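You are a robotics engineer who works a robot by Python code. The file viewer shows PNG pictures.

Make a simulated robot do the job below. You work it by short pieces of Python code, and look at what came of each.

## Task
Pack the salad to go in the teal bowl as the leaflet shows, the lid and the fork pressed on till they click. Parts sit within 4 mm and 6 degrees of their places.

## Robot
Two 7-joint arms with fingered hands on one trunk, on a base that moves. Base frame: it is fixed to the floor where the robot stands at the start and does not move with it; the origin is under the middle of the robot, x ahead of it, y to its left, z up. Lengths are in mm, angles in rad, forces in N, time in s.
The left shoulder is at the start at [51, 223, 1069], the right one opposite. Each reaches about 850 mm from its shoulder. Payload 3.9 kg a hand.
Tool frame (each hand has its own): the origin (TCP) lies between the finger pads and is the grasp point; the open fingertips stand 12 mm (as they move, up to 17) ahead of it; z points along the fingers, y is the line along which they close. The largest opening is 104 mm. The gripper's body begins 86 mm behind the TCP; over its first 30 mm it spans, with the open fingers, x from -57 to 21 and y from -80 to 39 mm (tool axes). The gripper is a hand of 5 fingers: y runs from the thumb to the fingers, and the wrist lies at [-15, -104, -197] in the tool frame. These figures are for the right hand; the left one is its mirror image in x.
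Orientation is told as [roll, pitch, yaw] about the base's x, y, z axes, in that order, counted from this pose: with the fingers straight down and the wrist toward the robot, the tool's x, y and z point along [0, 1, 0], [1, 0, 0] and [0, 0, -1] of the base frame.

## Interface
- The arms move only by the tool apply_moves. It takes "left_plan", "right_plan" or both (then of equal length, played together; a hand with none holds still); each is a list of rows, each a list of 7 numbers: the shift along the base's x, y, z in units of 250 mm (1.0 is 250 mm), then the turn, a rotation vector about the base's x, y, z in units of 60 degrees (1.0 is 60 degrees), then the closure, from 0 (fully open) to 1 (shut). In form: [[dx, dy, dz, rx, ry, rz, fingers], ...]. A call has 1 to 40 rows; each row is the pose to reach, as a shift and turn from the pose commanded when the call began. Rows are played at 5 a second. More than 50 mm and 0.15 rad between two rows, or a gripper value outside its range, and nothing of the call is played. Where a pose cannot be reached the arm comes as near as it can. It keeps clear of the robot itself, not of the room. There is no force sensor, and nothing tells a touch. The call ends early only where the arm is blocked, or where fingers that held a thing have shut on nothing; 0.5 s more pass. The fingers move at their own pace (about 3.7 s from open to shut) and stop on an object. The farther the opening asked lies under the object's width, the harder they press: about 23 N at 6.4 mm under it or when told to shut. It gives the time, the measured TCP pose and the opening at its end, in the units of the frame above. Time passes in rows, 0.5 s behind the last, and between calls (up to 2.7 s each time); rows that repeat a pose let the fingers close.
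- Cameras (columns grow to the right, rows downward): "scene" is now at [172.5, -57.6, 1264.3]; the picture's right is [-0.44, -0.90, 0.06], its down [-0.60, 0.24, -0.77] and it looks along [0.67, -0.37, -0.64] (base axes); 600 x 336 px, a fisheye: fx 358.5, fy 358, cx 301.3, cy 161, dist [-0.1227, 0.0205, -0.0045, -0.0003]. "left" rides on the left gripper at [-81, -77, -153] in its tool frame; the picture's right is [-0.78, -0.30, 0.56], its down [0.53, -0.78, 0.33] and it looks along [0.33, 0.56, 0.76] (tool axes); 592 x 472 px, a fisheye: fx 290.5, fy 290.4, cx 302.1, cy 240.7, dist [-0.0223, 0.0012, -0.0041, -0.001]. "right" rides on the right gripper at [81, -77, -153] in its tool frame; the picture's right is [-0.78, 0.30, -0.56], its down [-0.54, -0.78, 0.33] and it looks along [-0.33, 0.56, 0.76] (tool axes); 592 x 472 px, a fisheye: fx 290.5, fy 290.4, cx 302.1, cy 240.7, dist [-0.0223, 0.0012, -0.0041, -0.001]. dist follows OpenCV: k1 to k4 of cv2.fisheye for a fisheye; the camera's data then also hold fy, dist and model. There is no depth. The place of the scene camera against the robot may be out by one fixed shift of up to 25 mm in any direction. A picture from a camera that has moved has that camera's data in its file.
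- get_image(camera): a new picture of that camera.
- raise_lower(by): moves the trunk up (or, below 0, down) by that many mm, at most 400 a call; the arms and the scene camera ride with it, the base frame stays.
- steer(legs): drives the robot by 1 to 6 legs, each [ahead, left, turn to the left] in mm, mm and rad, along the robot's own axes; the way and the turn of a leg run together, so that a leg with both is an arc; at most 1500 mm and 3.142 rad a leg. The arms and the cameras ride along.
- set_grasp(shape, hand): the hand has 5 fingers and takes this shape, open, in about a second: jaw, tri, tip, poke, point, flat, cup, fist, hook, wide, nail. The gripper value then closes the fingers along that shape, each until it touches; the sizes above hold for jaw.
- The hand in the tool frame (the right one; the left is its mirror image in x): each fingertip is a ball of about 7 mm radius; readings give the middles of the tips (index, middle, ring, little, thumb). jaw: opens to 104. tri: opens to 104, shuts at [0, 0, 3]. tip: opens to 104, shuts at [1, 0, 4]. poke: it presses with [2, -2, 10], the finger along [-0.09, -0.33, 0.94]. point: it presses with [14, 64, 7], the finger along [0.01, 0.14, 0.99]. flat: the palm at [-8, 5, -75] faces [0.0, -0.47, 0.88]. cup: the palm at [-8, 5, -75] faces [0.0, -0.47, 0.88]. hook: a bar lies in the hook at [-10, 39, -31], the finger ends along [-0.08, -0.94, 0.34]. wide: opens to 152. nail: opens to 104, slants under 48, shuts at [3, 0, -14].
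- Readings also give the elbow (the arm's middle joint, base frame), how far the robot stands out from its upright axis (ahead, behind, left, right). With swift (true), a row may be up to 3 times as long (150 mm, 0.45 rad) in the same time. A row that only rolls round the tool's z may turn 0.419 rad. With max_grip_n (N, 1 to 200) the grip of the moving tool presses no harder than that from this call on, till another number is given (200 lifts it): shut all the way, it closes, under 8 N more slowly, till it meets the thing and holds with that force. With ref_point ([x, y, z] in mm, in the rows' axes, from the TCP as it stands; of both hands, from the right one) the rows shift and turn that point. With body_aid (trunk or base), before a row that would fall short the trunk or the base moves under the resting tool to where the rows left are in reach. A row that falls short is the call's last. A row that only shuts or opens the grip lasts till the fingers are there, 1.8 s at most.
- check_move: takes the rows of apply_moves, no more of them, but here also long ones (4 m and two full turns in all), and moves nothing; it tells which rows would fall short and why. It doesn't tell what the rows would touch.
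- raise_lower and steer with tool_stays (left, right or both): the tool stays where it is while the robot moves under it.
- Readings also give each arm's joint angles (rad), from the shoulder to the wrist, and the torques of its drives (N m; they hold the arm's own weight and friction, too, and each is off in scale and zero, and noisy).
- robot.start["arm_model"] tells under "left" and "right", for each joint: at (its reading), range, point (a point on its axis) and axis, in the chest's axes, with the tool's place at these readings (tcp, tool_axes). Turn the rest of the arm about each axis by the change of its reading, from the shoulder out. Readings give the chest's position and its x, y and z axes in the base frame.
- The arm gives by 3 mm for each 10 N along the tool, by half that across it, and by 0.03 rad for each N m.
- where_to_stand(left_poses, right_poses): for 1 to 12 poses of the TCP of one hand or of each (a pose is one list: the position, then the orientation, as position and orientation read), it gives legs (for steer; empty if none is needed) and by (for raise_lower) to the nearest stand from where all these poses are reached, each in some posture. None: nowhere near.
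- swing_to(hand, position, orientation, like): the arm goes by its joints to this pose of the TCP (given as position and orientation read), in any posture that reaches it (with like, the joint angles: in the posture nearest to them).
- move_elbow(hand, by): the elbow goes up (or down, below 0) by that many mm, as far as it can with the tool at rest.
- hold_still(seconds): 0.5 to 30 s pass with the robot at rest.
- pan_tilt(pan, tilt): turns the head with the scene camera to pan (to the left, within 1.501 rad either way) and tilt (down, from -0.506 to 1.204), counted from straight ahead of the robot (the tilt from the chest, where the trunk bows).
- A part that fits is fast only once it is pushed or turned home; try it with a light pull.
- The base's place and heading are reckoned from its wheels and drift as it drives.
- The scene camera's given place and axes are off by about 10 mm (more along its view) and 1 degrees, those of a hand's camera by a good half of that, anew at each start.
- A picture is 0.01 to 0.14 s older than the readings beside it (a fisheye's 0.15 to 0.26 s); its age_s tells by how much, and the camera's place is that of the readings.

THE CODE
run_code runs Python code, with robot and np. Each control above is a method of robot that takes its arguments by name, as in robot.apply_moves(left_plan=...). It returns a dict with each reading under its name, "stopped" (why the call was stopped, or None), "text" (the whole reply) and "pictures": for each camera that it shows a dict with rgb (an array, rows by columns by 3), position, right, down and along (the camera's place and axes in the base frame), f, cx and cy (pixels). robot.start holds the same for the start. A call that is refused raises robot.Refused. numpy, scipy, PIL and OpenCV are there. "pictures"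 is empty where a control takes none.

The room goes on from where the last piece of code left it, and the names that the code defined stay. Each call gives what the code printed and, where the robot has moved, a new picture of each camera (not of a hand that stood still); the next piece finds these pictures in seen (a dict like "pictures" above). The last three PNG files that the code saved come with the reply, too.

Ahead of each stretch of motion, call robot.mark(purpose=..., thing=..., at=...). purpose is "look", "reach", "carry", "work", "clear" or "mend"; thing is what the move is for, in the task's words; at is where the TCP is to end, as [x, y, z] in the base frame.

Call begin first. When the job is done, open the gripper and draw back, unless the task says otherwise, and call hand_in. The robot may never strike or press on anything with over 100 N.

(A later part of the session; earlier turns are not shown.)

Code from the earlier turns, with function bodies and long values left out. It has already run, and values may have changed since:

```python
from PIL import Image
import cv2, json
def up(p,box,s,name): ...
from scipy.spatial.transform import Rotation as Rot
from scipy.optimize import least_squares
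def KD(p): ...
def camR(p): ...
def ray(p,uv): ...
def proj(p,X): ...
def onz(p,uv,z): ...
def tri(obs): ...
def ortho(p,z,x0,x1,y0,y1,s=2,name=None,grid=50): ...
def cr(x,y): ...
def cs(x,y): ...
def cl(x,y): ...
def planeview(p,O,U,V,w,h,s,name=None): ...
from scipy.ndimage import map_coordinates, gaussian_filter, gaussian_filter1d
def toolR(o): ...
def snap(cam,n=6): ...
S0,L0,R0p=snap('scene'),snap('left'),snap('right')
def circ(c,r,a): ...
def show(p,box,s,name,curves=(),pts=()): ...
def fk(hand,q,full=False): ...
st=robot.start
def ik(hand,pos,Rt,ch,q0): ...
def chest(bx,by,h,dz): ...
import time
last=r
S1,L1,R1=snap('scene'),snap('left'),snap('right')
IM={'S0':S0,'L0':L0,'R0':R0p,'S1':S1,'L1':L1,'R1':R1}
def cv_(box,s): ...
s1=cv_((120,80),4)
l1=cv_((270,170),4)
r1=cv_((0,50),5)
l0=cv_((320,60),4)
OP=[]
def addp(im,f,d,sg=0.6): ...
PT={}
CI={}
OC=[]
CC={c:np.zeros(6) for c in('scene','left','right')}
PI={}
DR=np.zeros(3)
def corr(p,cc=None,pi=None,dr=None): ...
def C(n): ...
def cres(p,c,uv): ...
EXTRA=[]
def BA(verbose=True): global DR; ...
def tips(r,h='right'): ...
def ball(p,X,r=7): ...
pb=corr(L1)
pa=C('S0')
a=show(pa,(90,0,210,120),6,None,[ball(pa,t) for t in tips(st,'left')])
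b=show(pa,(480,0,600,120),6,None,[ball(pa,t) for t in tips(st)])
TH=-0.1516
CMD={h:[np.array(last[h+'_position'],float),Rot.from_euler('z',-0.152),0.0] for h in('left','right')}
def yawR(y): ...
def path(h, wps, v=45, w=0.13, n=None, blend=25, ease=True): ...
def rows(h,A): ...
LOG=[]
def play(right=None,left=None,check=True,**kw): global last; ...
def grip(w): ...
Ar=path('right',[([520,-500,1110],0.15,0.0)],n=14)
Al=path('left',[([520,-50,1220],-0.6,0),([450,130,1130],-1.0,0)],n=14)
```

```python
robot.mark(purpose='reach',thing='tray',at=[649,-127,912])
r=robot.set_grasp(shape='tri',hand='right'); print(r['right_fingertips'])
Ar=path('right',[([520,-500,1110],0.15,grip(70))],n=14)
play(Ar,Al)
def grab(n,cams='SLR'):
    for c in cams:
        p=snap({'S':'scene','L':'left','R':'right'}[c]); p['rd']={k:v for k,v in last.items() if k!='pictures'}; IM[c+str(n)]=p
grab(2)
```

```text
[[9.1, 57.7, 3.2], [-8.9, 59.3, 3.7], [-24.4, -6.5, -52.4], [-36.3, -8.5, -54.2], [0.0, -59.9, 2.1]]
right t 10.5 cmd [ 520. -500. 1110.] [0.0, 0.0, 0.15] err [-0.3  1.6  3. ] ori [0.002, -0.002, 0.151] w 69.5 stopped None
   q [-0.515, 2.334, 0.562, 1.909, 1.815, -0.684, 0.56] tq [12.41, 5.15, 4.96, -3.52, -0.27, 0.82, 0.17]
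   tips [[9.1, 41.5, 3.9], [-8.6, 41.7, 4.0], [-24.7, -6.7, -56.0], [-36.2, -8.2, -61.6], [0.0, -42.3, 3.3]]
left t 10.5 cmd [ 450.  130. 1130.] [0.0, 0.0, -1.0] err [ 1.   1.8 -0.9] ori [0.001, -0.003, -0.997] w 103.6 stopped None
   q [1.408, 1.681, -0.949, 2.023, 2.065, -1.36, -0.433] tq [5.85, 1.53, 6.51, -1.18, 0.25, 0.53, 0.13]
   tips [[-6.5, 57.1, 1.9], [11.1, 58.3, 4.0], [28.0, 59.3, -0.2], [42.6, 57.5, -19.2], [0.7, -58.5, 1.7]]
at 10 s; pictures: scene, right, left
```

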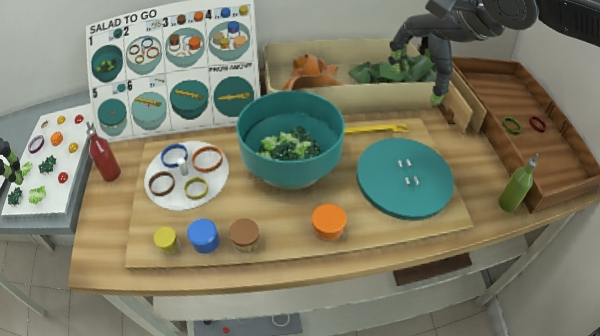

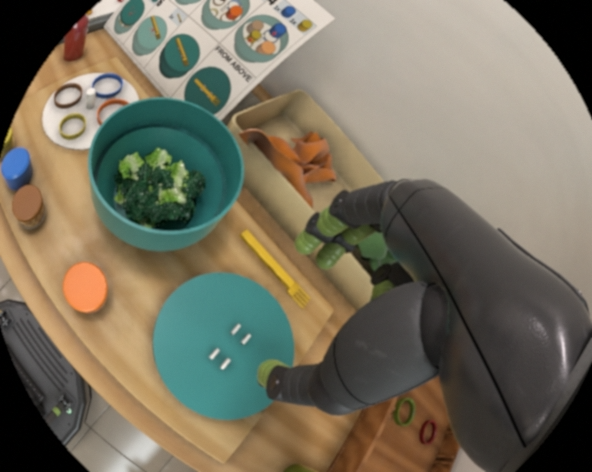

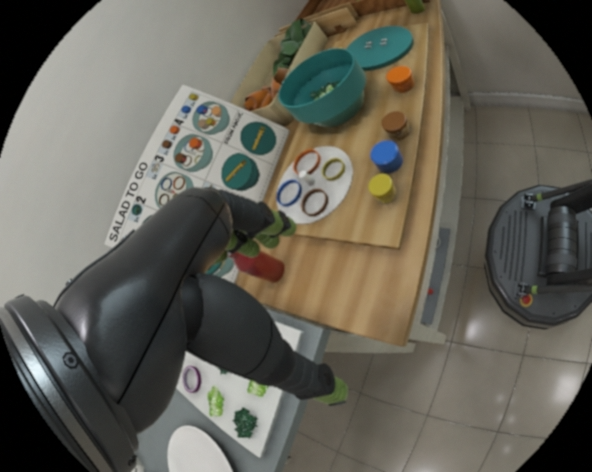

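```python
def hsv(c): return cv2.cvtColor(np.clip(c,0,255).astype(np.float32).reshape(-1,1,3)/255,cv2.COLOR_RGB2HSV).reshape(-1,3)
CLS={'teal':lambda h:(h[:,0]>155)&(h[:,0]<200)&(h[:,1]>0.25),
'blue':lambda h:(h[:,0]>205)&(h[:,0]<240)&(h[:,1]>0.3),
'orange':lambda h:(h[:,0]>12)&(h[:,0]<32)&(h[:,1]>0.62),
'olive':lambda h:(h[:,0]>44)&(h[:,0]<68)&(h[:,1]>0.5),
'brown':lambda h:(h[:,0]>12)&(h[:,0]<30)&(h[:,1]>0.35)&(h[:,1]<0.7),
'white':lambda h:(h[:,1]<0.2)&(h[:,2]>0.5)}
def edges(p,c,cls,side='far',w=4,n=48,margin=0.05,outside=None,gmin=5,a=None,din=2.5):
    if '_sm' not in p: p['_sm']=gaussian_filter(np.asarray(p['rgb'],float),(0.6,0.6,0))
    if a is None: a=np.linspace(0,2*np.pi,n,endpoint=False)
    X=circ(c,c[3],a); v=p['position']-X; v/=np.linalg.norm(v,axis=1)[:,None]
    fac=v[:,0]*np.cos(a)+v[:,1]*np.sin(a)
    ok={'far':fac<0.0,'near':fac>margin,'all':fac<9}[side]
    u0=proj(p,X); t=proj(p,circ(c,c[3],a+0.01))-u0; t/=np.linalg.norm(t,axis=1)[:,None]; nn=np.stack([t[:,1],-t[:,0]],1)
    nn*=np.sign(((proj(p,circ(c,c[3]+1,a))-u0)*nn).sum(1))[:,None]
    H,W=p['rgb'].shape[:2]
    ok&=(u0[:,0]>w+3)&(u0[:,0]<W-w-4)&(u0[:,1]>w+3)&(u0[:,1]<H-w-4)
    if p['cam']!='scene': ok&=np.hypot(u0[:,0]-p['cx'],u0[:,1]-p['cy'])<302
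    smp=lambda U:np.stack([map_coordinates(p['_sm'][...,k],[U[...,1],U[...,0]],order=3,mode='nearest') for k in range(3)],-1)
    s=np.arange(-w-.5,w+.51,0.1); pr=smp(u0[:,None]+nn[:,None]*s[None,:,None])
    g=np.linalg.norm(pr[:,10:]-pr[:,:-10],axis=2); sc=s[5:-5]; j=g.argmax(1)
    ok&=(j>0)&(j<len(sc)-1)&(g.max(1)>gmin)
    e=u0+nn*sc[j][:,None]
    hi=hsv(smp(e-nn*din)); ho=hsv(smp(e+nn*2.5))
    if cls:
        ok&=CLS[cls](hi)
        if outside is None: ok&=~CLS[cls](ho)&~((ho[:,1]<0.25)&(ho[:,2]<0.42))&~((ho[:,0]>65)&(ho[:,0]<125)&(ho[:,1]>0.25))
        if cls!='teal' and outside is None: ok&=~CLS['teal'](ho)
    if outside and outside!='any': ok&=CLS[outside](ho)
    return e[ok]
CI.update(bowl=np.array([622,-330,990,93.]),bowlB=np.array([622,-330,935,93.]),lid=np.array([517,-534,897,98.]),lidB=np.array([517,-534,883,98.]),tray=np.array([649,-127,886,88.]))
for k,r_ in(('olive',20),('blue',25),('brown',24),('orange',27.5)): CI[k]=np.r_[PT[k],r_]
AA=np.linspace(0,2*np.pi,120)
def ov(n,box,s,name,keys=None,pk=None):
    p=C(n); keys=CI if keys is None else keys
    return show(p,box,s,name,[proj(p,circ(CI[k],CI[k][3],AA)) for k in keys],[o[2] for o in OC if o[0]==n]+[proj(p,PT[k]) for k in (PT if pk is None else pk)])
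ov('R2',(0,50,350,472),3,'a.png'); ov('L2',(260,0,450,260),5,'b.png'); ov('S2',(120,80,480,280),4,'c.png');
```

```text
at 10 s; pictures: a.png, b.png, c.png
```

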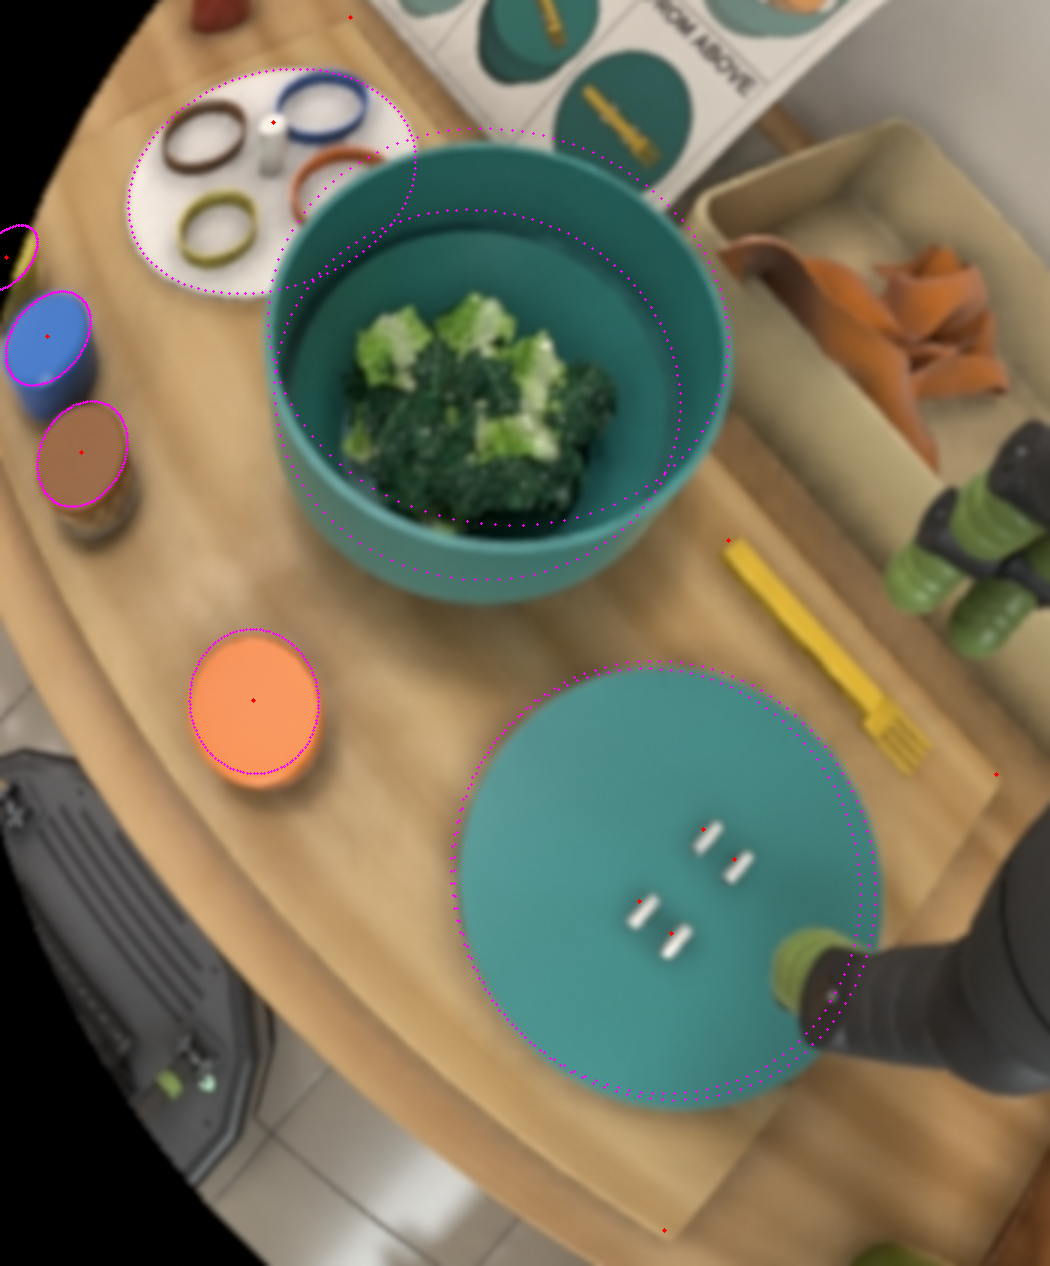

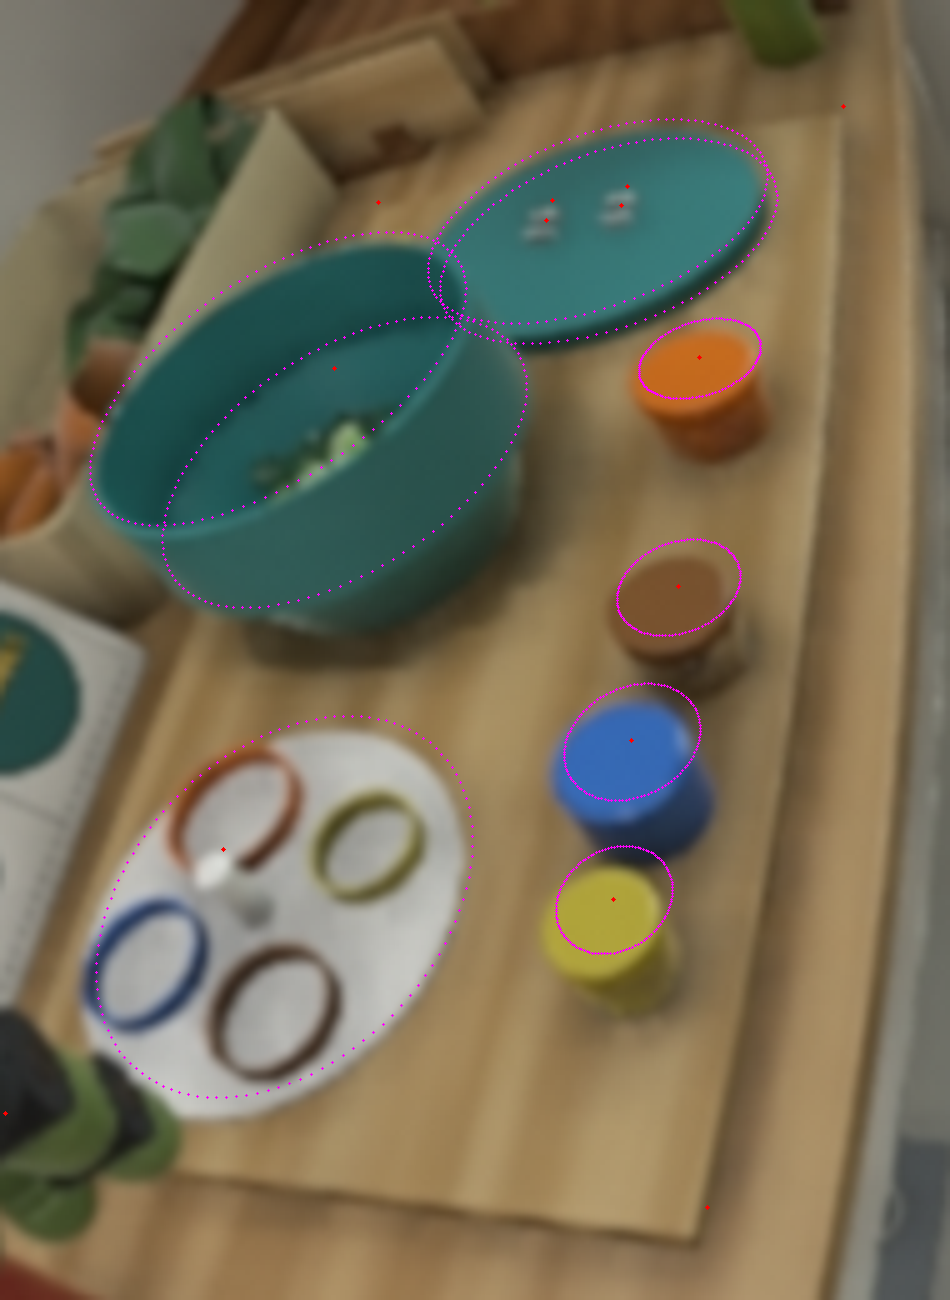

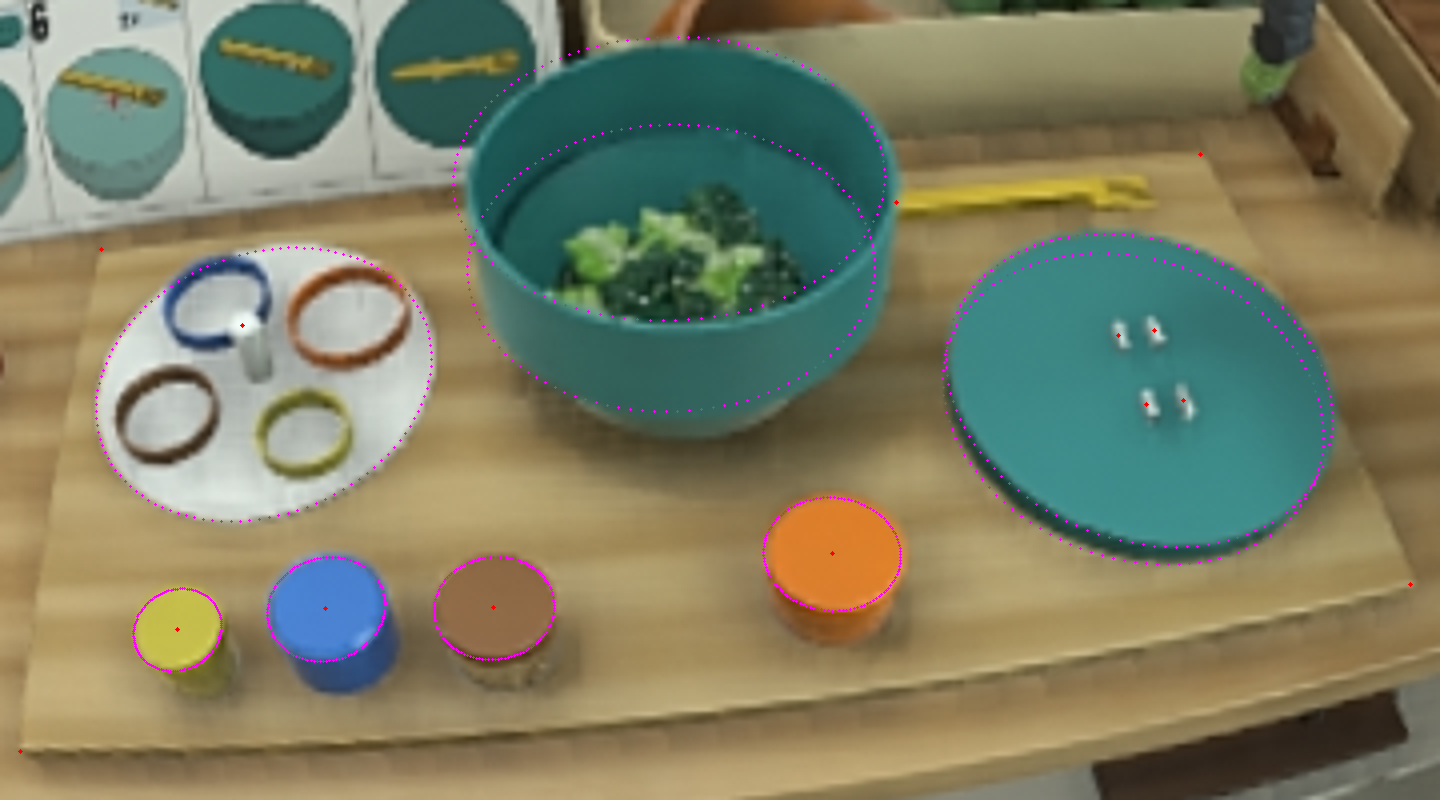

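```python
OP[:]=[o for o in OP if o[1]!='bBL']; PT.pop('bBL')
addp('R2',cv_((0,50),3),dict(blue=(48,338),brown=(83,454),orange=(256,709),knob=(273,125),c1=(709,837),c2=(739,867),c3=(644,911),c4=(677,941),bFR=(669,1240),bBR=(1002,784),fend=(733,547)))
addp('L2',cv_((260,0),5),dict(olive=(602,918),blue=(622,758),brown=(670,602),orange=(695,369),knob=(212,871),c1=(541,236),c2=(546,215),c3=(616,219),c4=(622,198),bFL=(695,1238),bFR=(841,117)))
addp('S2',s1,dict(olive=(180,630),blue=(328,608),brown=(495,607),orange=(835,553),knob=(245,325),bFL=(24,749),bFR=(1412,582),c1=(1120,332),c2=(1156,329),c3=(1149,402),c4=(1186,399)),0.8)
ci_=dict(CI); CI.clear(); BA(); CI.update(ci_)
sh=np.mean([PT[k]-CI[k][:3] for k in('olive','blue','brown','orange')],0); print(sh)
for k in CI: CI[k][:3]+=sh
CI['bowl'][1]-=4; CI['bowlB'][1]-=4
SPEC={'bowl':('teal','far'),'bowlB':('teal','near'),'lid':('teal','far'),'lidB':('teal','near'),'tray':('white','all'),'olive':('olive','far'),'blue':('blue','far'),'orange':('orange','far'),'brown':('brown','far')}
VIS={}
def redo(ims,keys,w=3):
    for n in ims:
        p=C(n)
        for k in keys:
            OC[:]=[o for o in OC if not(o[0]==n and o[1]==k)]
            e=edges(p,CI[k],SPEC[k][0],SPEC[k][1],w=w,n=48 if CI[k][3]>50 else 20,outside='any' if k=='brown' else None)
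            if len(e)>=4: OC.append((n,k,e,0.8 if n[0]=='S' else 0.6))
EXTRA[:]=[lambda cc,pt,ci:(ci['bowl']-ci['bowlB'])[[0,1]]/0.1,lambda cc,pt,ci:(ci['bowl']-ci['bowlB'])[[3]]/2,lambda cc,pt,ci:(ci['lid']-ci['lidB'])[[0,1,3]]/0.1,
 lambda cc,pt,ci:np.concatenate([(ci[k][:3]-pt[k])/0.4 for k in('olive','blue','brown','orange')]),
 lambda cc,pt,ci:(ci['tray'][:2]-pt['knob'][:2])/0.3,
 lambda cc,pt,ci:np.array([pt['bFL'][2]-pt['bFR'][2],pt['bBR'][2]-pt['bFR'][2]])/0.5]
t0=time.time()
redo(list(IM),SPEC,4); BA(False); redo(list(IM),SPEC,2); BA(); print(time.time()-t0)
ov('R2',(0,50,350,472),3,'a.png');
```

```text
cost 33.90893933046818 269 drift [-0.47 -1.49  2.72]
scene [  1.47  -7.26 -14.82  -4.28  12.22   8.37] [3.3  3.87 3.11 5.82 4.66 3.86]
left [-4.09 -1.58 -0.99  8.83 -2.13 -4.47] [2.35 2.02 2.94 2.92 4.06 3.28]
right [ 2.43 -1.88 15.56  7.02  5.67 -0.98] [2.27 2.49 2.91 3.73 3.57 2.99]
bBR [ 674.54 -663.81  884.73] [3.3  2.99 4.77]
bFL [473.07   8.93 878.21] [1.82 1.77 3.62]
bFR [ 376.15 -616.87  882.11] [2.67 2.62 3.72]
blue [ 495.   -150.13  912.99] [1.8  1.89 3.31]
brown [ 477.37 -217.64  915.1 ] [1.89 2.   3.26]
c1 [ 546.94 -531.36  902.8 ] [2.44 2.38 3.7 ]
c2 [ 543.47 -549.79  903.98] [2.48 2.41 3.73]
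c3 [ 503.47 -524.42  903.12] [2.41 2.37 3.63]
c4 [ 500.03 -543.2   903.43] [2.46 2.4  3.66]
fend [ 673.21 -466.45  894.06] [3.25 2.32 5.37]
knob [ 655.83 -128.87  920.21] [1.71 1.74 3.49]
olive [497.81 -85.14 914.75] [1.77 1.8  3.39]
orange [ 464.19 -353.94  915.66] [2.09 2.16 3.28]
[('S0', 'bFR', np.float64(1.1)), ('R1', 'blue', np.float64(1.2))]
[ 6.06 -2.26 -0.41]
cost 173.76437755361582 1524 drift [-0.71 -1.95  3.26]
scene [ -0.56  -8.1  -12.03  -4.89  14.53   8.29] [2.21 2.61 2.65 2.85 2.99 2.7 ]
left [-4.94 -2.64  1.62  7.21 -0.39 -4.72] [2.06 1.64 2.55 2.05 2.31 2.51]
right [ 2.89 -3.9  17.6   4.62  5.38 -1.83] [2.11 2.08 2.67 2.52 2.13 2.36]
bBR [ 678.52 -665.92  879.55] [2.52 2.23 3.16]
bFL [473.93   7.93 879.18] [1.54 1.46 3.13]
bFR [ 378.02 -617.88  879.46] [2.24 2.23 3.13]
blue [ 496.5  -150.09  912.55] [1.47 1.43 3.04]
brown [ 479.08 -217.54  914.3 ] [1.54 1.5  3.04]
c1 [ 548.93 -531.67  901.1 ] [2.07 1.91 3.3 ]
c2 [ 545.48 -550.14  902.24] [2.1  1.95 3.31]
c3 [ 505.45 -524.71  901.45] [2.04 1.92 3.26]
c4 [ 502.   -543.54  901.73] [2.07 1.96 3.27]
fend [ 675.88 -466.66  891.08] [2.93 1.79 4.89]
knob [ 657.29 -128.99  918.9 ] [1.39 1.3  3.09]
olive [499.22 -85.07 914.72] [1.44 1.38 3.06]
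orange [ 465.87 -353.99  915.09] [1.71 1.66 3.05]
blue [ 496.5  -149.79  912.74   25.48] [1.46 1.42 3.04 0.3 ]
bowl [ 625.41 -335.89  986.92   90.7 ] [1.57 1.49 3.03 0.36]
bowlB [ 625.38 -335.93  932.31   93.42] [1.57 1.49 3.05 0.38]
brown [ 479.07 -217.32  914.41   24.36] [1.53 1.49 3.03 0.25]
lid [ 525.54 -537.28  895.62   98.37] [2.   1.86 3.12 0.3 ]
lidB [ 525.55 -537.32  882.33   98.3 ] [2.   1.86 3.07 0.31]
olive [499.45 -84.69 914.93  20.  ] [1.42 1.37 3.06 0.27]
orange [ 465.8  -354.06  915.26   27.65] [1.69 1.65 3.05 0.24]
tray [ 657.26 -128.9   885.94   88.9 ] [1.37 1.28 3.06 0.27]
[('S0', 'orange', np.float64(0.9)), ('R0', 'bFR', np.float64(1.1)), ('L1', 'bFR', np.float64(1.1)), ('R1', 'blue', np.float64(1.6)), ('R2', 'brown', np.float64(1.1)), ('L0', 'bowl', np.float64(1.3)), ('L0', 'blue', np.float64(1.1)), ('R1', 'lidB', np.float64(1.0)), ('R2', 'bowl', np.float64(1.1))]
16.859307050704956
at 10 s; pictures: a.png
```

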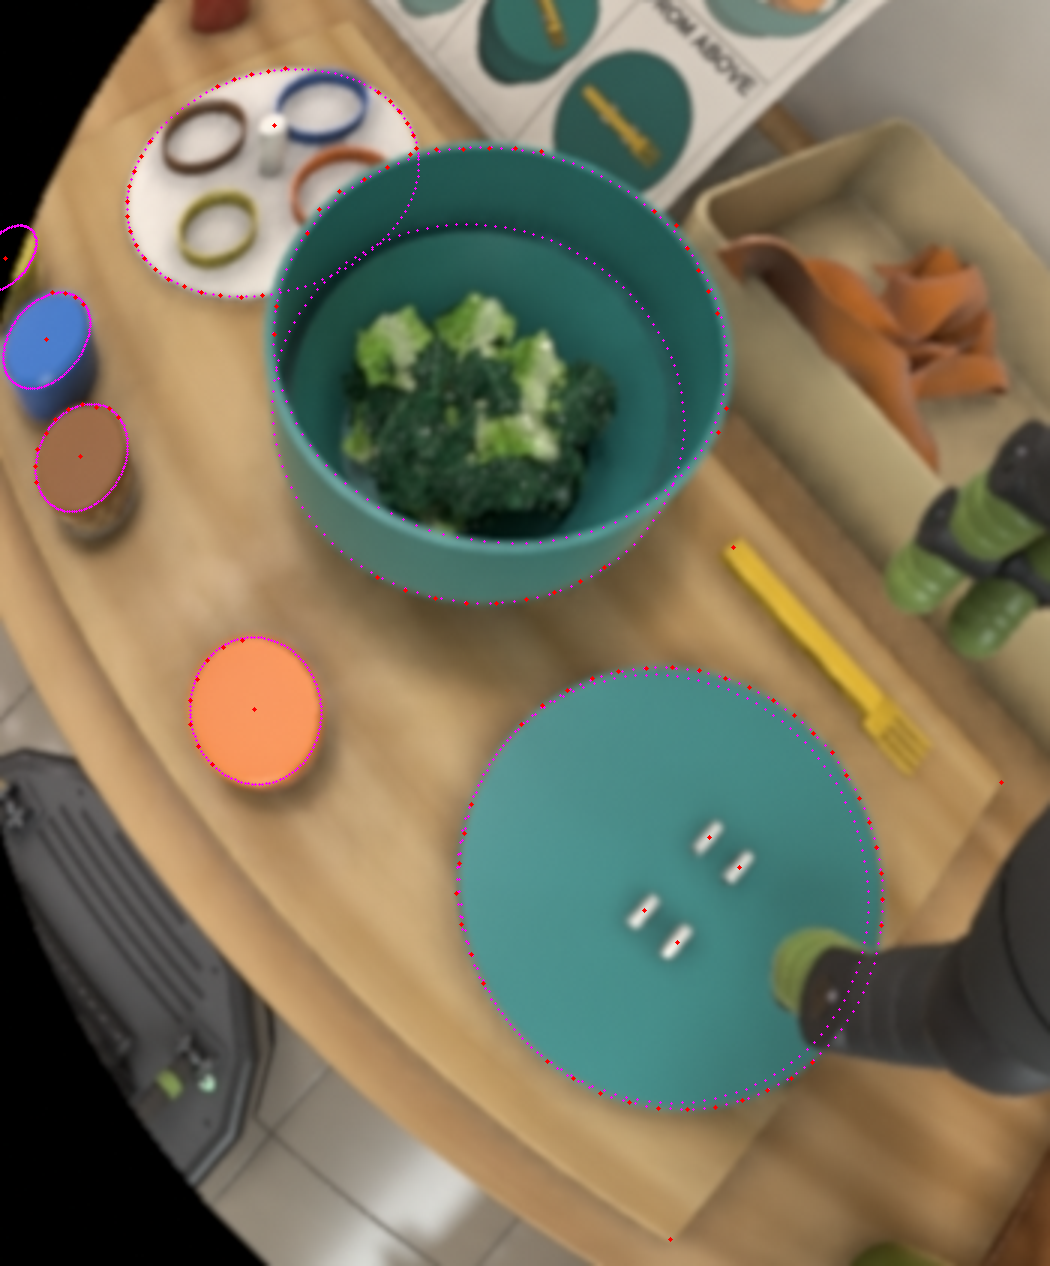

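```python
robot.mark(purpose='reach',thing='tray',at=[657,-129,910])
A=path('right',[([645,-160,1050],0.6,grip(48)),([657,-129,965],0.65,grip(45))],blend=40)
play(A,check='only'); play(A); grab(3,'SR')
ov('R3',(60,60,480,472),3,'a.png');
```

```text
right hand would fall short: row 6, 7, 8, 9, 10, 11, 12, 13 (row 6: joint 1, 2 at its end (1 is at the shoulder); short by 25.0 mm and 0.035 rad; another posture of the arm reaches the last pose; with body_aid the robot looks for a place from which the rows are in reach)
right fingertips at the last pose, as now bent (base frame): [[684.0, -95.0, 964.0], [695.0, -110.0, 964.0], [666.0, -152.0, 1024.0], [672.0, -161.0, 1030.0], [623.0, -153.0, 965.0]]
right t 12.3 cmd [ 657. -129.  965.] [0.0, 0.0, 0.65] err [ -74.3 -199.8  115.4] ori [0.003, 0.001, 0.377] w 58.1 stopped None
   q [-1.166, 2.56, 1.312, 1.719, 1.482, -0.955, 0.698] tq [17.45, 0.42, 5.83, -2.2, -0.39, 0.91, 0.2]
   tips [[8.7, 35.9, 3.9], [-8.8, 36.6, 3.8], [-24.7, -7.4, -55.5], [-36.2, -8.2, -61.6], [0.3, -37.1, 3.6]]
at 12 s; pictures: scene, right, a.png
```

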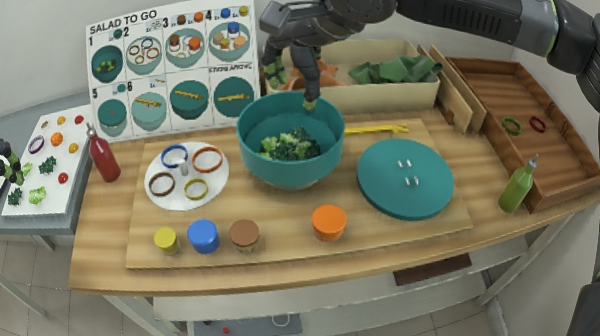

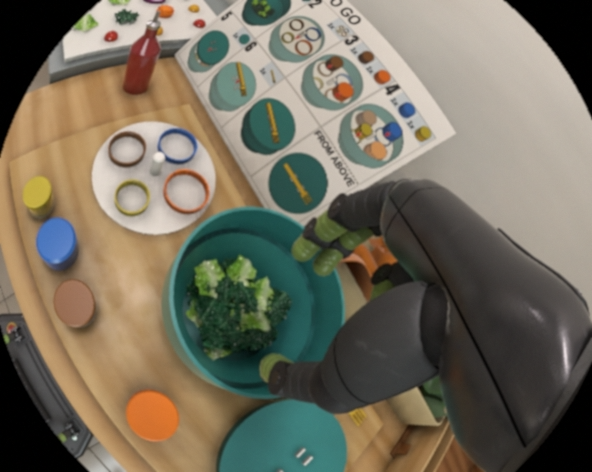

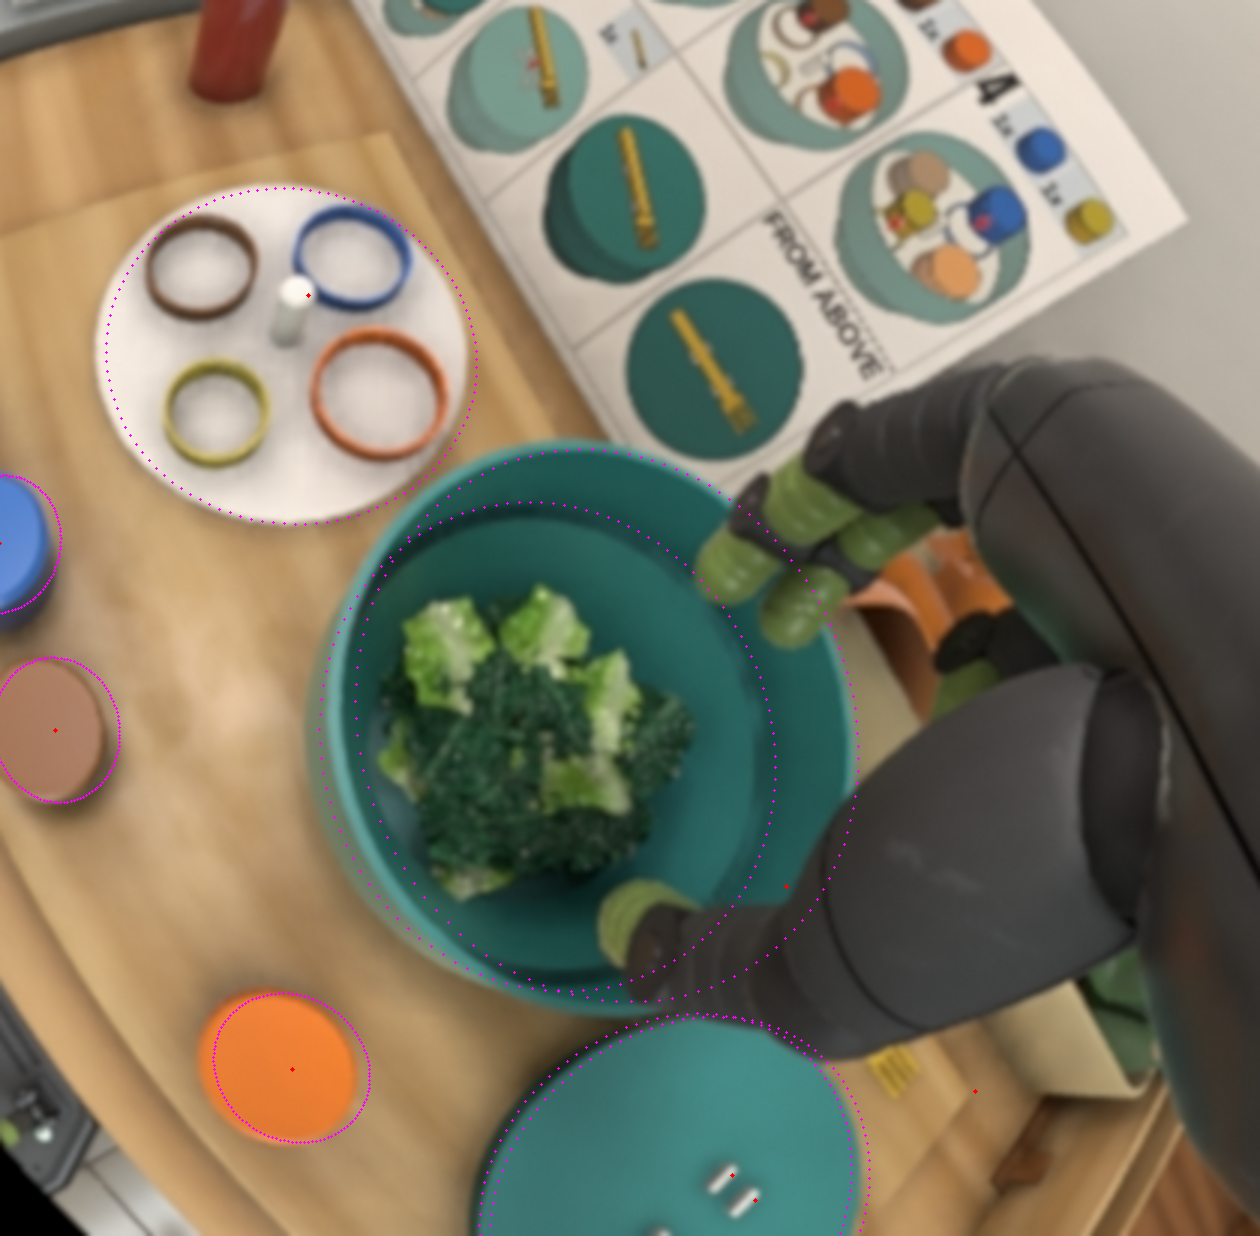

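```python
print(last['text'])
r3=cv_((60,60),3)
addp('R3',r3,dict(orange=(278,1068),knob=(296,293),c1=(723,1178),c2=(745,1202)))
addp('R3',lambda x,y:np.array([x,y]),dict(brown=(73.3,302),blue=(56,240),olive=(37.5,192)),1.0)
IM['S3']['x']=1
import inspect
PRI={'scene':np.array([12,12,20,12,12,12]),'hand':np.array([3.5,3.5,10,7,7,7])}
def BA(verbose=True,pp=(.8,2.5)):
    global DR
    for k in set(o[1] for o in OP):
        if k not in PT: PT[k]=tri([(C(o[0]),o[2]) for o in OP if o[1]==k])[0]
    ims=sorted(set(o[0] for o in OP+OC)); pk=sorted(PT); ck=sorted(CI); cams=list(CC); nc=len(CC['left'])
    x0=np.concatenate([CC[c] for c in cams]+[PI.get(i,np.zeros(6)) for i in ims]+[DR]+[PT[k] for k in pk]+[CI[k] for k in ck])
    def un(x):
        i=0; cc={};pi={};pt={};ci={}
        for c in cams: cc[c]=x[i:i+nc]; i+=nc
        for c in ims: pi[c]=x[i:i+6]; i+=6
        dr=x[i:i+3]; i+=3
        for c in pk: pt[c]=x[i:i+3]; i+=3
        for c in ck: ci[c]=x[i:i+4]; i+=4
        return cc,pi,dr,pt,ci
    cache={}
    def f(x,det=False):
        cc,pi,dr,pt,ci=un(x); ps={};ky={}
        for n in ims:
            d_=dr if n in('S0','L0','R0') else None
            key=(n,cc[IM[n]['cam']].tobytes(),pi[n].tobytes(),None if d_ is None else d_.tobytes()); ky[n]=key
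            if key not in cache: cache[key]=corr(IM[n],cc[IM[n]['cam']],pi[n],d_)
            ps[n]=cache[key]
        res=[];dd=[]
        for j,(im,k,uv,sg) in enumerate(OP):
            key=('p',j,ky[im],pt[k].tobytes())
            if key not in cache: cache[key]=proj(ps[im],pt[k])-uv
            e=cache[key]; res.append(e/sg)
            if det: dd.append((im,k,np.linalg.norm(e)))
        for j,(im,k,uv,sg) in enumerate(OC):
            key=('c',j,ky[im],ci[k].tobytes())
            if key not in cache:
                e=cres(ps[im],ci[k],uv); cache[key]=(e/np.sqrt(np.sqrt(1+(e/0.5)**2))/sg,np.sqrt(np.mean(e**2)))
            e=cache[key]; res.append(e[0]); dd.append((im,k,e[1]))
        for c in cams: res.append(cc[c]/PRI['scene' if c=='scene' else 'hand'])
        for n in ims: res.append(pi[n]/(np.array([1,1,1,3,3,3]) if IM[n]['cam']=='scene' else np.repeat(pp,3)))
        res.append(dr/np.array([5,5,8]))
        for ex in EXTRA: res.append(np.atleast_1d(ex(cc,pt,ci)))
        return dd if det else np.concatenate(res)
    s=least_squares(f,x0,method='lm',max_nfev=12*len(x0),xtol=1e-7,ftol=1e-5)
    cc,pi,dr,pt,ci=un(s.x); CC.update(cc); PI.update(pi); DR=dr; PT.update(pt); CI.update(ci)
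    sd=un(np.sqrt(np.diag(np.linalg.pinv(s.jac.T@s.jac))))
    if verbose:
        print('cost',s.cost,len(s.fun),'drift',dr)
        for c in cams: print(c,cc[c],sd[0][c])
        for c in pk: print(c,pt[c],sd[3][c])
        for c in ck: print(c,ci[c],sd[4][c])
        for c in ims: print(c,pi[c])
        print([(a,b,round(float(c),1)) for a,b,c in f(s.x,True) if c>0.9])
_corr=corr
def corr(p,cc=None,pi=None,dr=None):
    cc=CC[p['cam']] if cc is None else cc
    q=_corr(p,cc[:6],pi,dr); q['f']=p['f']*(1+cc[6]*1e-3); q['fy']=p['fy']*(1+cc[6]*1e-3); q['cx']=p['cx']+cc[7]; q['cy']=p['cy']+cc[8]; return q
for c in CC: CC[c]=np.r_[CC[c][:6],0,0,0]
for k in PRI: PRI[k]=np.r_[PRI[k][:6],5,1.5,1.5]
WG={'teal':np.array([[-1,0.7,0.3]]).T}
def edges(p,c,cls,side='far',w=4,n=48,margin=0.05,outside=None,gmin=5,a=None,din=2.5,X=None):
    if '_sm' not in p: p['_sm']=gaussian_filter(np.asarray(p['rgb'],float),(0.6,0.6,0))
    if a is None: a=np.linspace(0,2*np.pi,n,endpoint=False)
    cf=(lambda r,a:circ(c,r,a)) if X is None else X
    X=cf(c[3],a); v=p['position']-X; v/=np.linalg.norm(v,axis=1)[:,None]
    fac=(v*(cf(c[3]+1,a)-X)).sum(1)
    ok={'far':fac<0.0,'near':fac>margin,'all':fac<9}[side]
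    u0=proj(p,X); t=proj(p,cf(c[3],a+0.01))-u0; t/=np.linalg.norm(t,axis=1)[:,None]; nn=np.stack([t[:,1],-t[:,0]],1)
    nn*=np.sign(((proj(p,cf(c[3]+1,a))-u0)*nn).sum(1))[:,None]
    H,W=p['rgb'].shape[:2]
    ok&=(u0[:,0]>w+3)&(u0[:,0]<W-w-4)&(u0[:,1]>w+3)&(u0[:,1]<H-w-4)
    if p['cam']!='scene': ok&=np.hypot(u0[:,0]-p['cx'],u0[:,1]-p['cy'])<302
    smp=lambda U:np.stack([map_coordinates(p['_sm'][...,k],[U[...,1],U[...,0]],order=3,mode='nearest') for k in range(3)],-1)
    s=np.arange(-w-.5,w+.51,0.1); pr=smp(u0[:,None]+nn[:,None]*s[None,:,None])@WG.get(cls,np.eye(3))
    g=np.linalg.norm(pr[:,10:]-pr[:,:-10],axis=2); sc=s[5:-5]; j=g.argmax(1)
    ok&=(j>0)&(j<len(sc)-1)&(g.max(1)>gmin)
    e=u0+nn*sc[j][:,None]
    hi=hsv(smp(e-nn*din)); ho=hsv(smp(e+nn*2.5))
    if cls:
        ok&=CLS[cls](hi)
        if outside is None: ok&=~CLS[cls](ho)&~((ho[:,1]<0.25)&(ho[:,2]<0.42))&~((ho[:,0]>65)&(ho[:,0]<125)&(ho[:,1]>0.25))
        if cls!='teal' and outside is None: ok&=~CLS['teal'](ho)&~CLS['teal'](hsv(smp(e+nn*5)))
    if outside and outside!='any': ok&=CLS[outside](ho)
    return e[ok]
BA(False); redo(list(IM),SPEC,4); BA(False); redo(list(IM),SPEC,2); BA()
ov('R3',(0,60,420,472),3,'a.png');
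```

```text
time: 12.3
left_position: [450.9, 131.7, 1128.6]
left_orientation: [0.001, -0.003, -0.999]
left_gripper_width: 103.6
left_shape: jaw
left_fingertips: [[-6.5, 57.1, 1.9], [11.1, 58.3, 4.0], [28.0, 59.3, -0.2], [42.6, 57.5, -19.2], [0.7, -58.5, 1.7]]
left_joint angles: [1.407, 1.681, -0.951, 2.026, 2.063, -1.356, -0.431]
left_joint torques: [5.06, 2.62, 6.25, -1.49, 0.31, 0.65, 0.13]
left_elbow: [158.5, 356.7, 1213.3]
right_position: [582.7, -328.8, 1080.4]
right_orientation: [0.003, 0.001, 0.377]
right_gripper_width: 58.1
right_shape: tri
right_fingertips: [[8.7, 35.9, 3.9], [-8.8, 36.6, 3.8], [-24.7, -7.4, -55.5], [-36.2, -8.2, -61.6], [0.3, -37.1, 3.6]]
right_joint angles: [-1.166, 2.56, 1.312, 1.719, 1.482, -0.955, 0.698]
right_joint torques: [17.45, 0.42, 5.83, -2.2, -0.39, 0.91, 0.2]
right_elbow: [295.4, -613.4, 1296.6]
right hand out of reach, approached as far as the arm can: row 6 (row 6: joint 1, 2 at its end (1 is at the shoulder); short by 25.0 mm and 0.035 rad)
right joints allow a turn about the tool's z of: [0.0, -0.524]
trunk travel left (down, up): [-311.0, 80.0]
robot x, y, heading: [76.6, -191.6, -0.155]
stands out: [591.0, 361.0, 616.0, 457.0]
chest position: [50.8, -182.7, 1197.0]
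chest axes: [[0.9882, -0.1511, -0.0244], [0.1511, 0.9885, -0.0014], [0.0243, -0.0023, 0.9997]]
head pan, tilt: [-0.127, 0.798]
cost 136.72385334695207 1856 drift [-1.62 -0.49  2.4 ]
scene [ 3.56 -4.75 -8.93 -6.06  9.8   5.74  1.03 -0.36 -0.05] [2.02 2.71 4.   4.12 4.71 2.52 3.62 1.25 1.17]
left [ 0.49 -2.75  5.02  0.32 -1.53 -5.95  0.12  0.11  1.1 ] [2.19 1.66 3.5  3.39 3.66 2.64 2.72 0.89 0.92]
right [ 2.76 -0.61 25.    5.53  5.03 -5.13 -2.62  0.34  0.01] [2.17 1.87 3.18 3.14 3.27 2.43 2.33 0.8  0.81]
bBR [ 679.4  -667.6   872.95] [2.62 2.39 3.71]
bFL [472.13   6.75 872.73] [1.6  1.45 3.67]
bFR [ 378.31 -620.83  872.89] [2.29 2.18 3.68]
blue [ 495.25 -151.58  906.37] [1.54 1.4  3.59]
brown [ 477.95 -219.25  908.2 ] [1.6  1.46 3.59]
c1 [ 549.36 -533.91  894.33] [2.12 1.93 3.79]
c2 [ 546.09 -552.46  895.19] [2.15 1.98 3.8 ]
c3 [ 505.79 -527.09  894.53] [2.1  1.92 3.81]
c4 [ 502.42 -546.    894.76] [2.13 1.96 3.82]
fend [ 676.19 -468.17  884.25] [3.01 1.86 5.28]
knob [ 655.84 -129.89  912.76] [1.54 1.38 3.63]
olive [497.79 -86.5  908.55] [1.51 1.37 3.59]
orange [ 465.5  -356.03  908.43] [1.76 1.61 3.61]
blue [ 495.28 -151.24  906.59   25.45] [1.53 1.39 3.58 0.24]
bowl [ 624.87 -337.28  980.84   93.7 ] [1.69 1.52 3.6  0.28]
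bowlB [ 624.85 -337.29  926.25   93.55] [1.69 1.52 3.62 0.38]
brown [ 477.92 -219.08  908.34   24.34] [1.59 1.45 3.59 0.21]
lid [ 526.11 -539.66  888.73   98.4 ] [2.07 1.88 3.69 0.32]
lidB [ 526.16 -539.7   876.53   98.29] [2.07 1.88 3.65 0.33]
olive [497.94 -86.07 908.83  19.96] [1.49 1.35 3.58 0.23]
orange [ 465.31 -356.19  908.64   27.78] [1.75 1.6  3.61 0.2 ]
tray [ 655.82 -129.79  879.88   88.97] [1.53 1.36 3.6  0.3 ]
L0 [-0.01 -0.18  0.14 -0.11 -0.14  0.58]
L1 [-0.12  0.4  -0.36  0.6   1.79  1.59]
L2 [-0.07 -0.42  0.23 -2.04 -0.73 -1.55]
R0 [-0.12  0.04  0.14  0.24  0.36 -0.3 ]
R1 [-0.57 -0.44  0.65 -0.22 -0.16 -1.66]
R2 [-0.02  1.23 -0.43  2.68 -0.19  1.82]
R3 [ 0.89 -0.59 -0.39 -2.99 -1.45  0.83]
S0 [ 0.14  0.2  -0.06 -0.42 -0.07  1.17]
S1 [-0.13 -0.05  0.2   0.18  0.06 -1.1 ]
S2 [-0.11  0.12  0.15  0.19  0.55 -0.4 ]
S3 [ 0.14 -0.32 -0.26 -0.19  0.06 -0.36]
[('S0', 'orange', 0.9), ('R1', 'blue', 1.4), ('R2', 'brown', 1.2), ('R3', 'olive', 1.5), ('L0', 'blue', 1.1), ('R3', 'brown', 0.9)]
at 12 s; pictures: a.png
```

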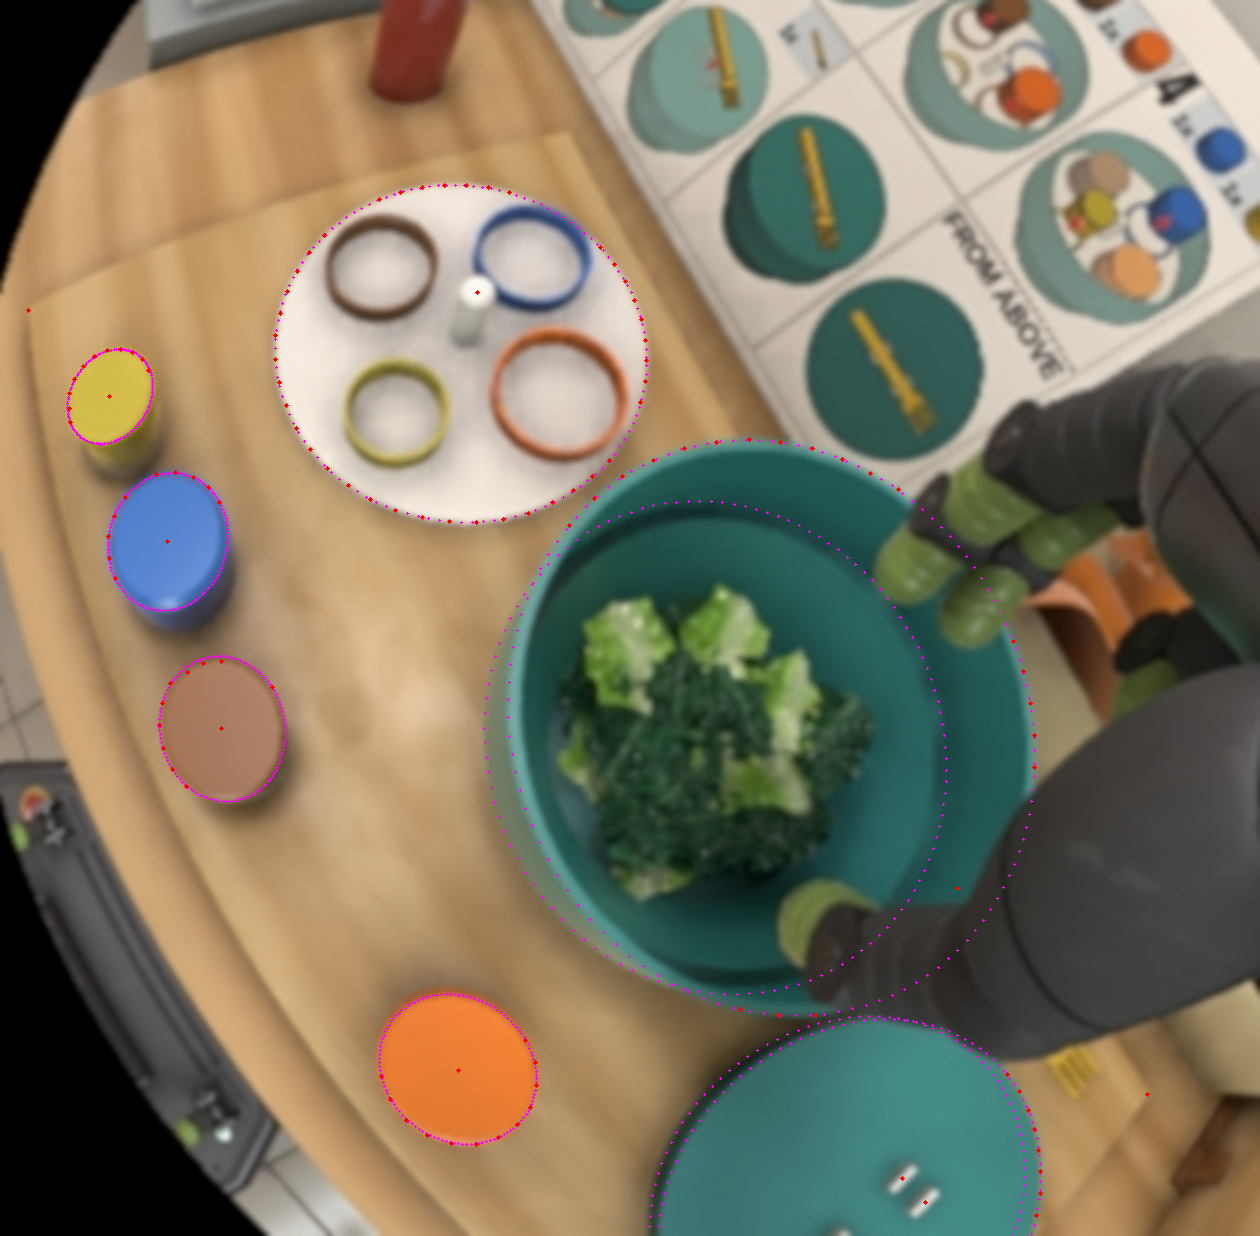

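```python
def tipov(n,box,s,h='right',idx=(0,1,4)):
    p=C(n); rd=IM[n]['rd'] if 'time' in IM[n]['rd'] else st
    return show(p,box,s,None,[ball(p,tips(rd,h)[i]) for i in idx])
Image.fromarray(np.hstack([tipov('S3',(250,40,330,120),8),tipov('S2',(375,35,455,115),8)])).save('a.png')
Image.fromarray(np.hstack([tipov('R3',(240,190,380,430),3.5),tipov('R0',(240,190,380,430),3.5),tipov('L0',(230,190,370,430),3.5,'left')])).save('b.png')
Image.fromarray(np.hstack([tipov('S0',(90,0,210,120),6,'left',range(5)),tipov('S0',(480,0,600,120),6,'right',range(5))])).save('c.png')
```

```text
at 12 s; pictures: a.png, b.png, c.png
```

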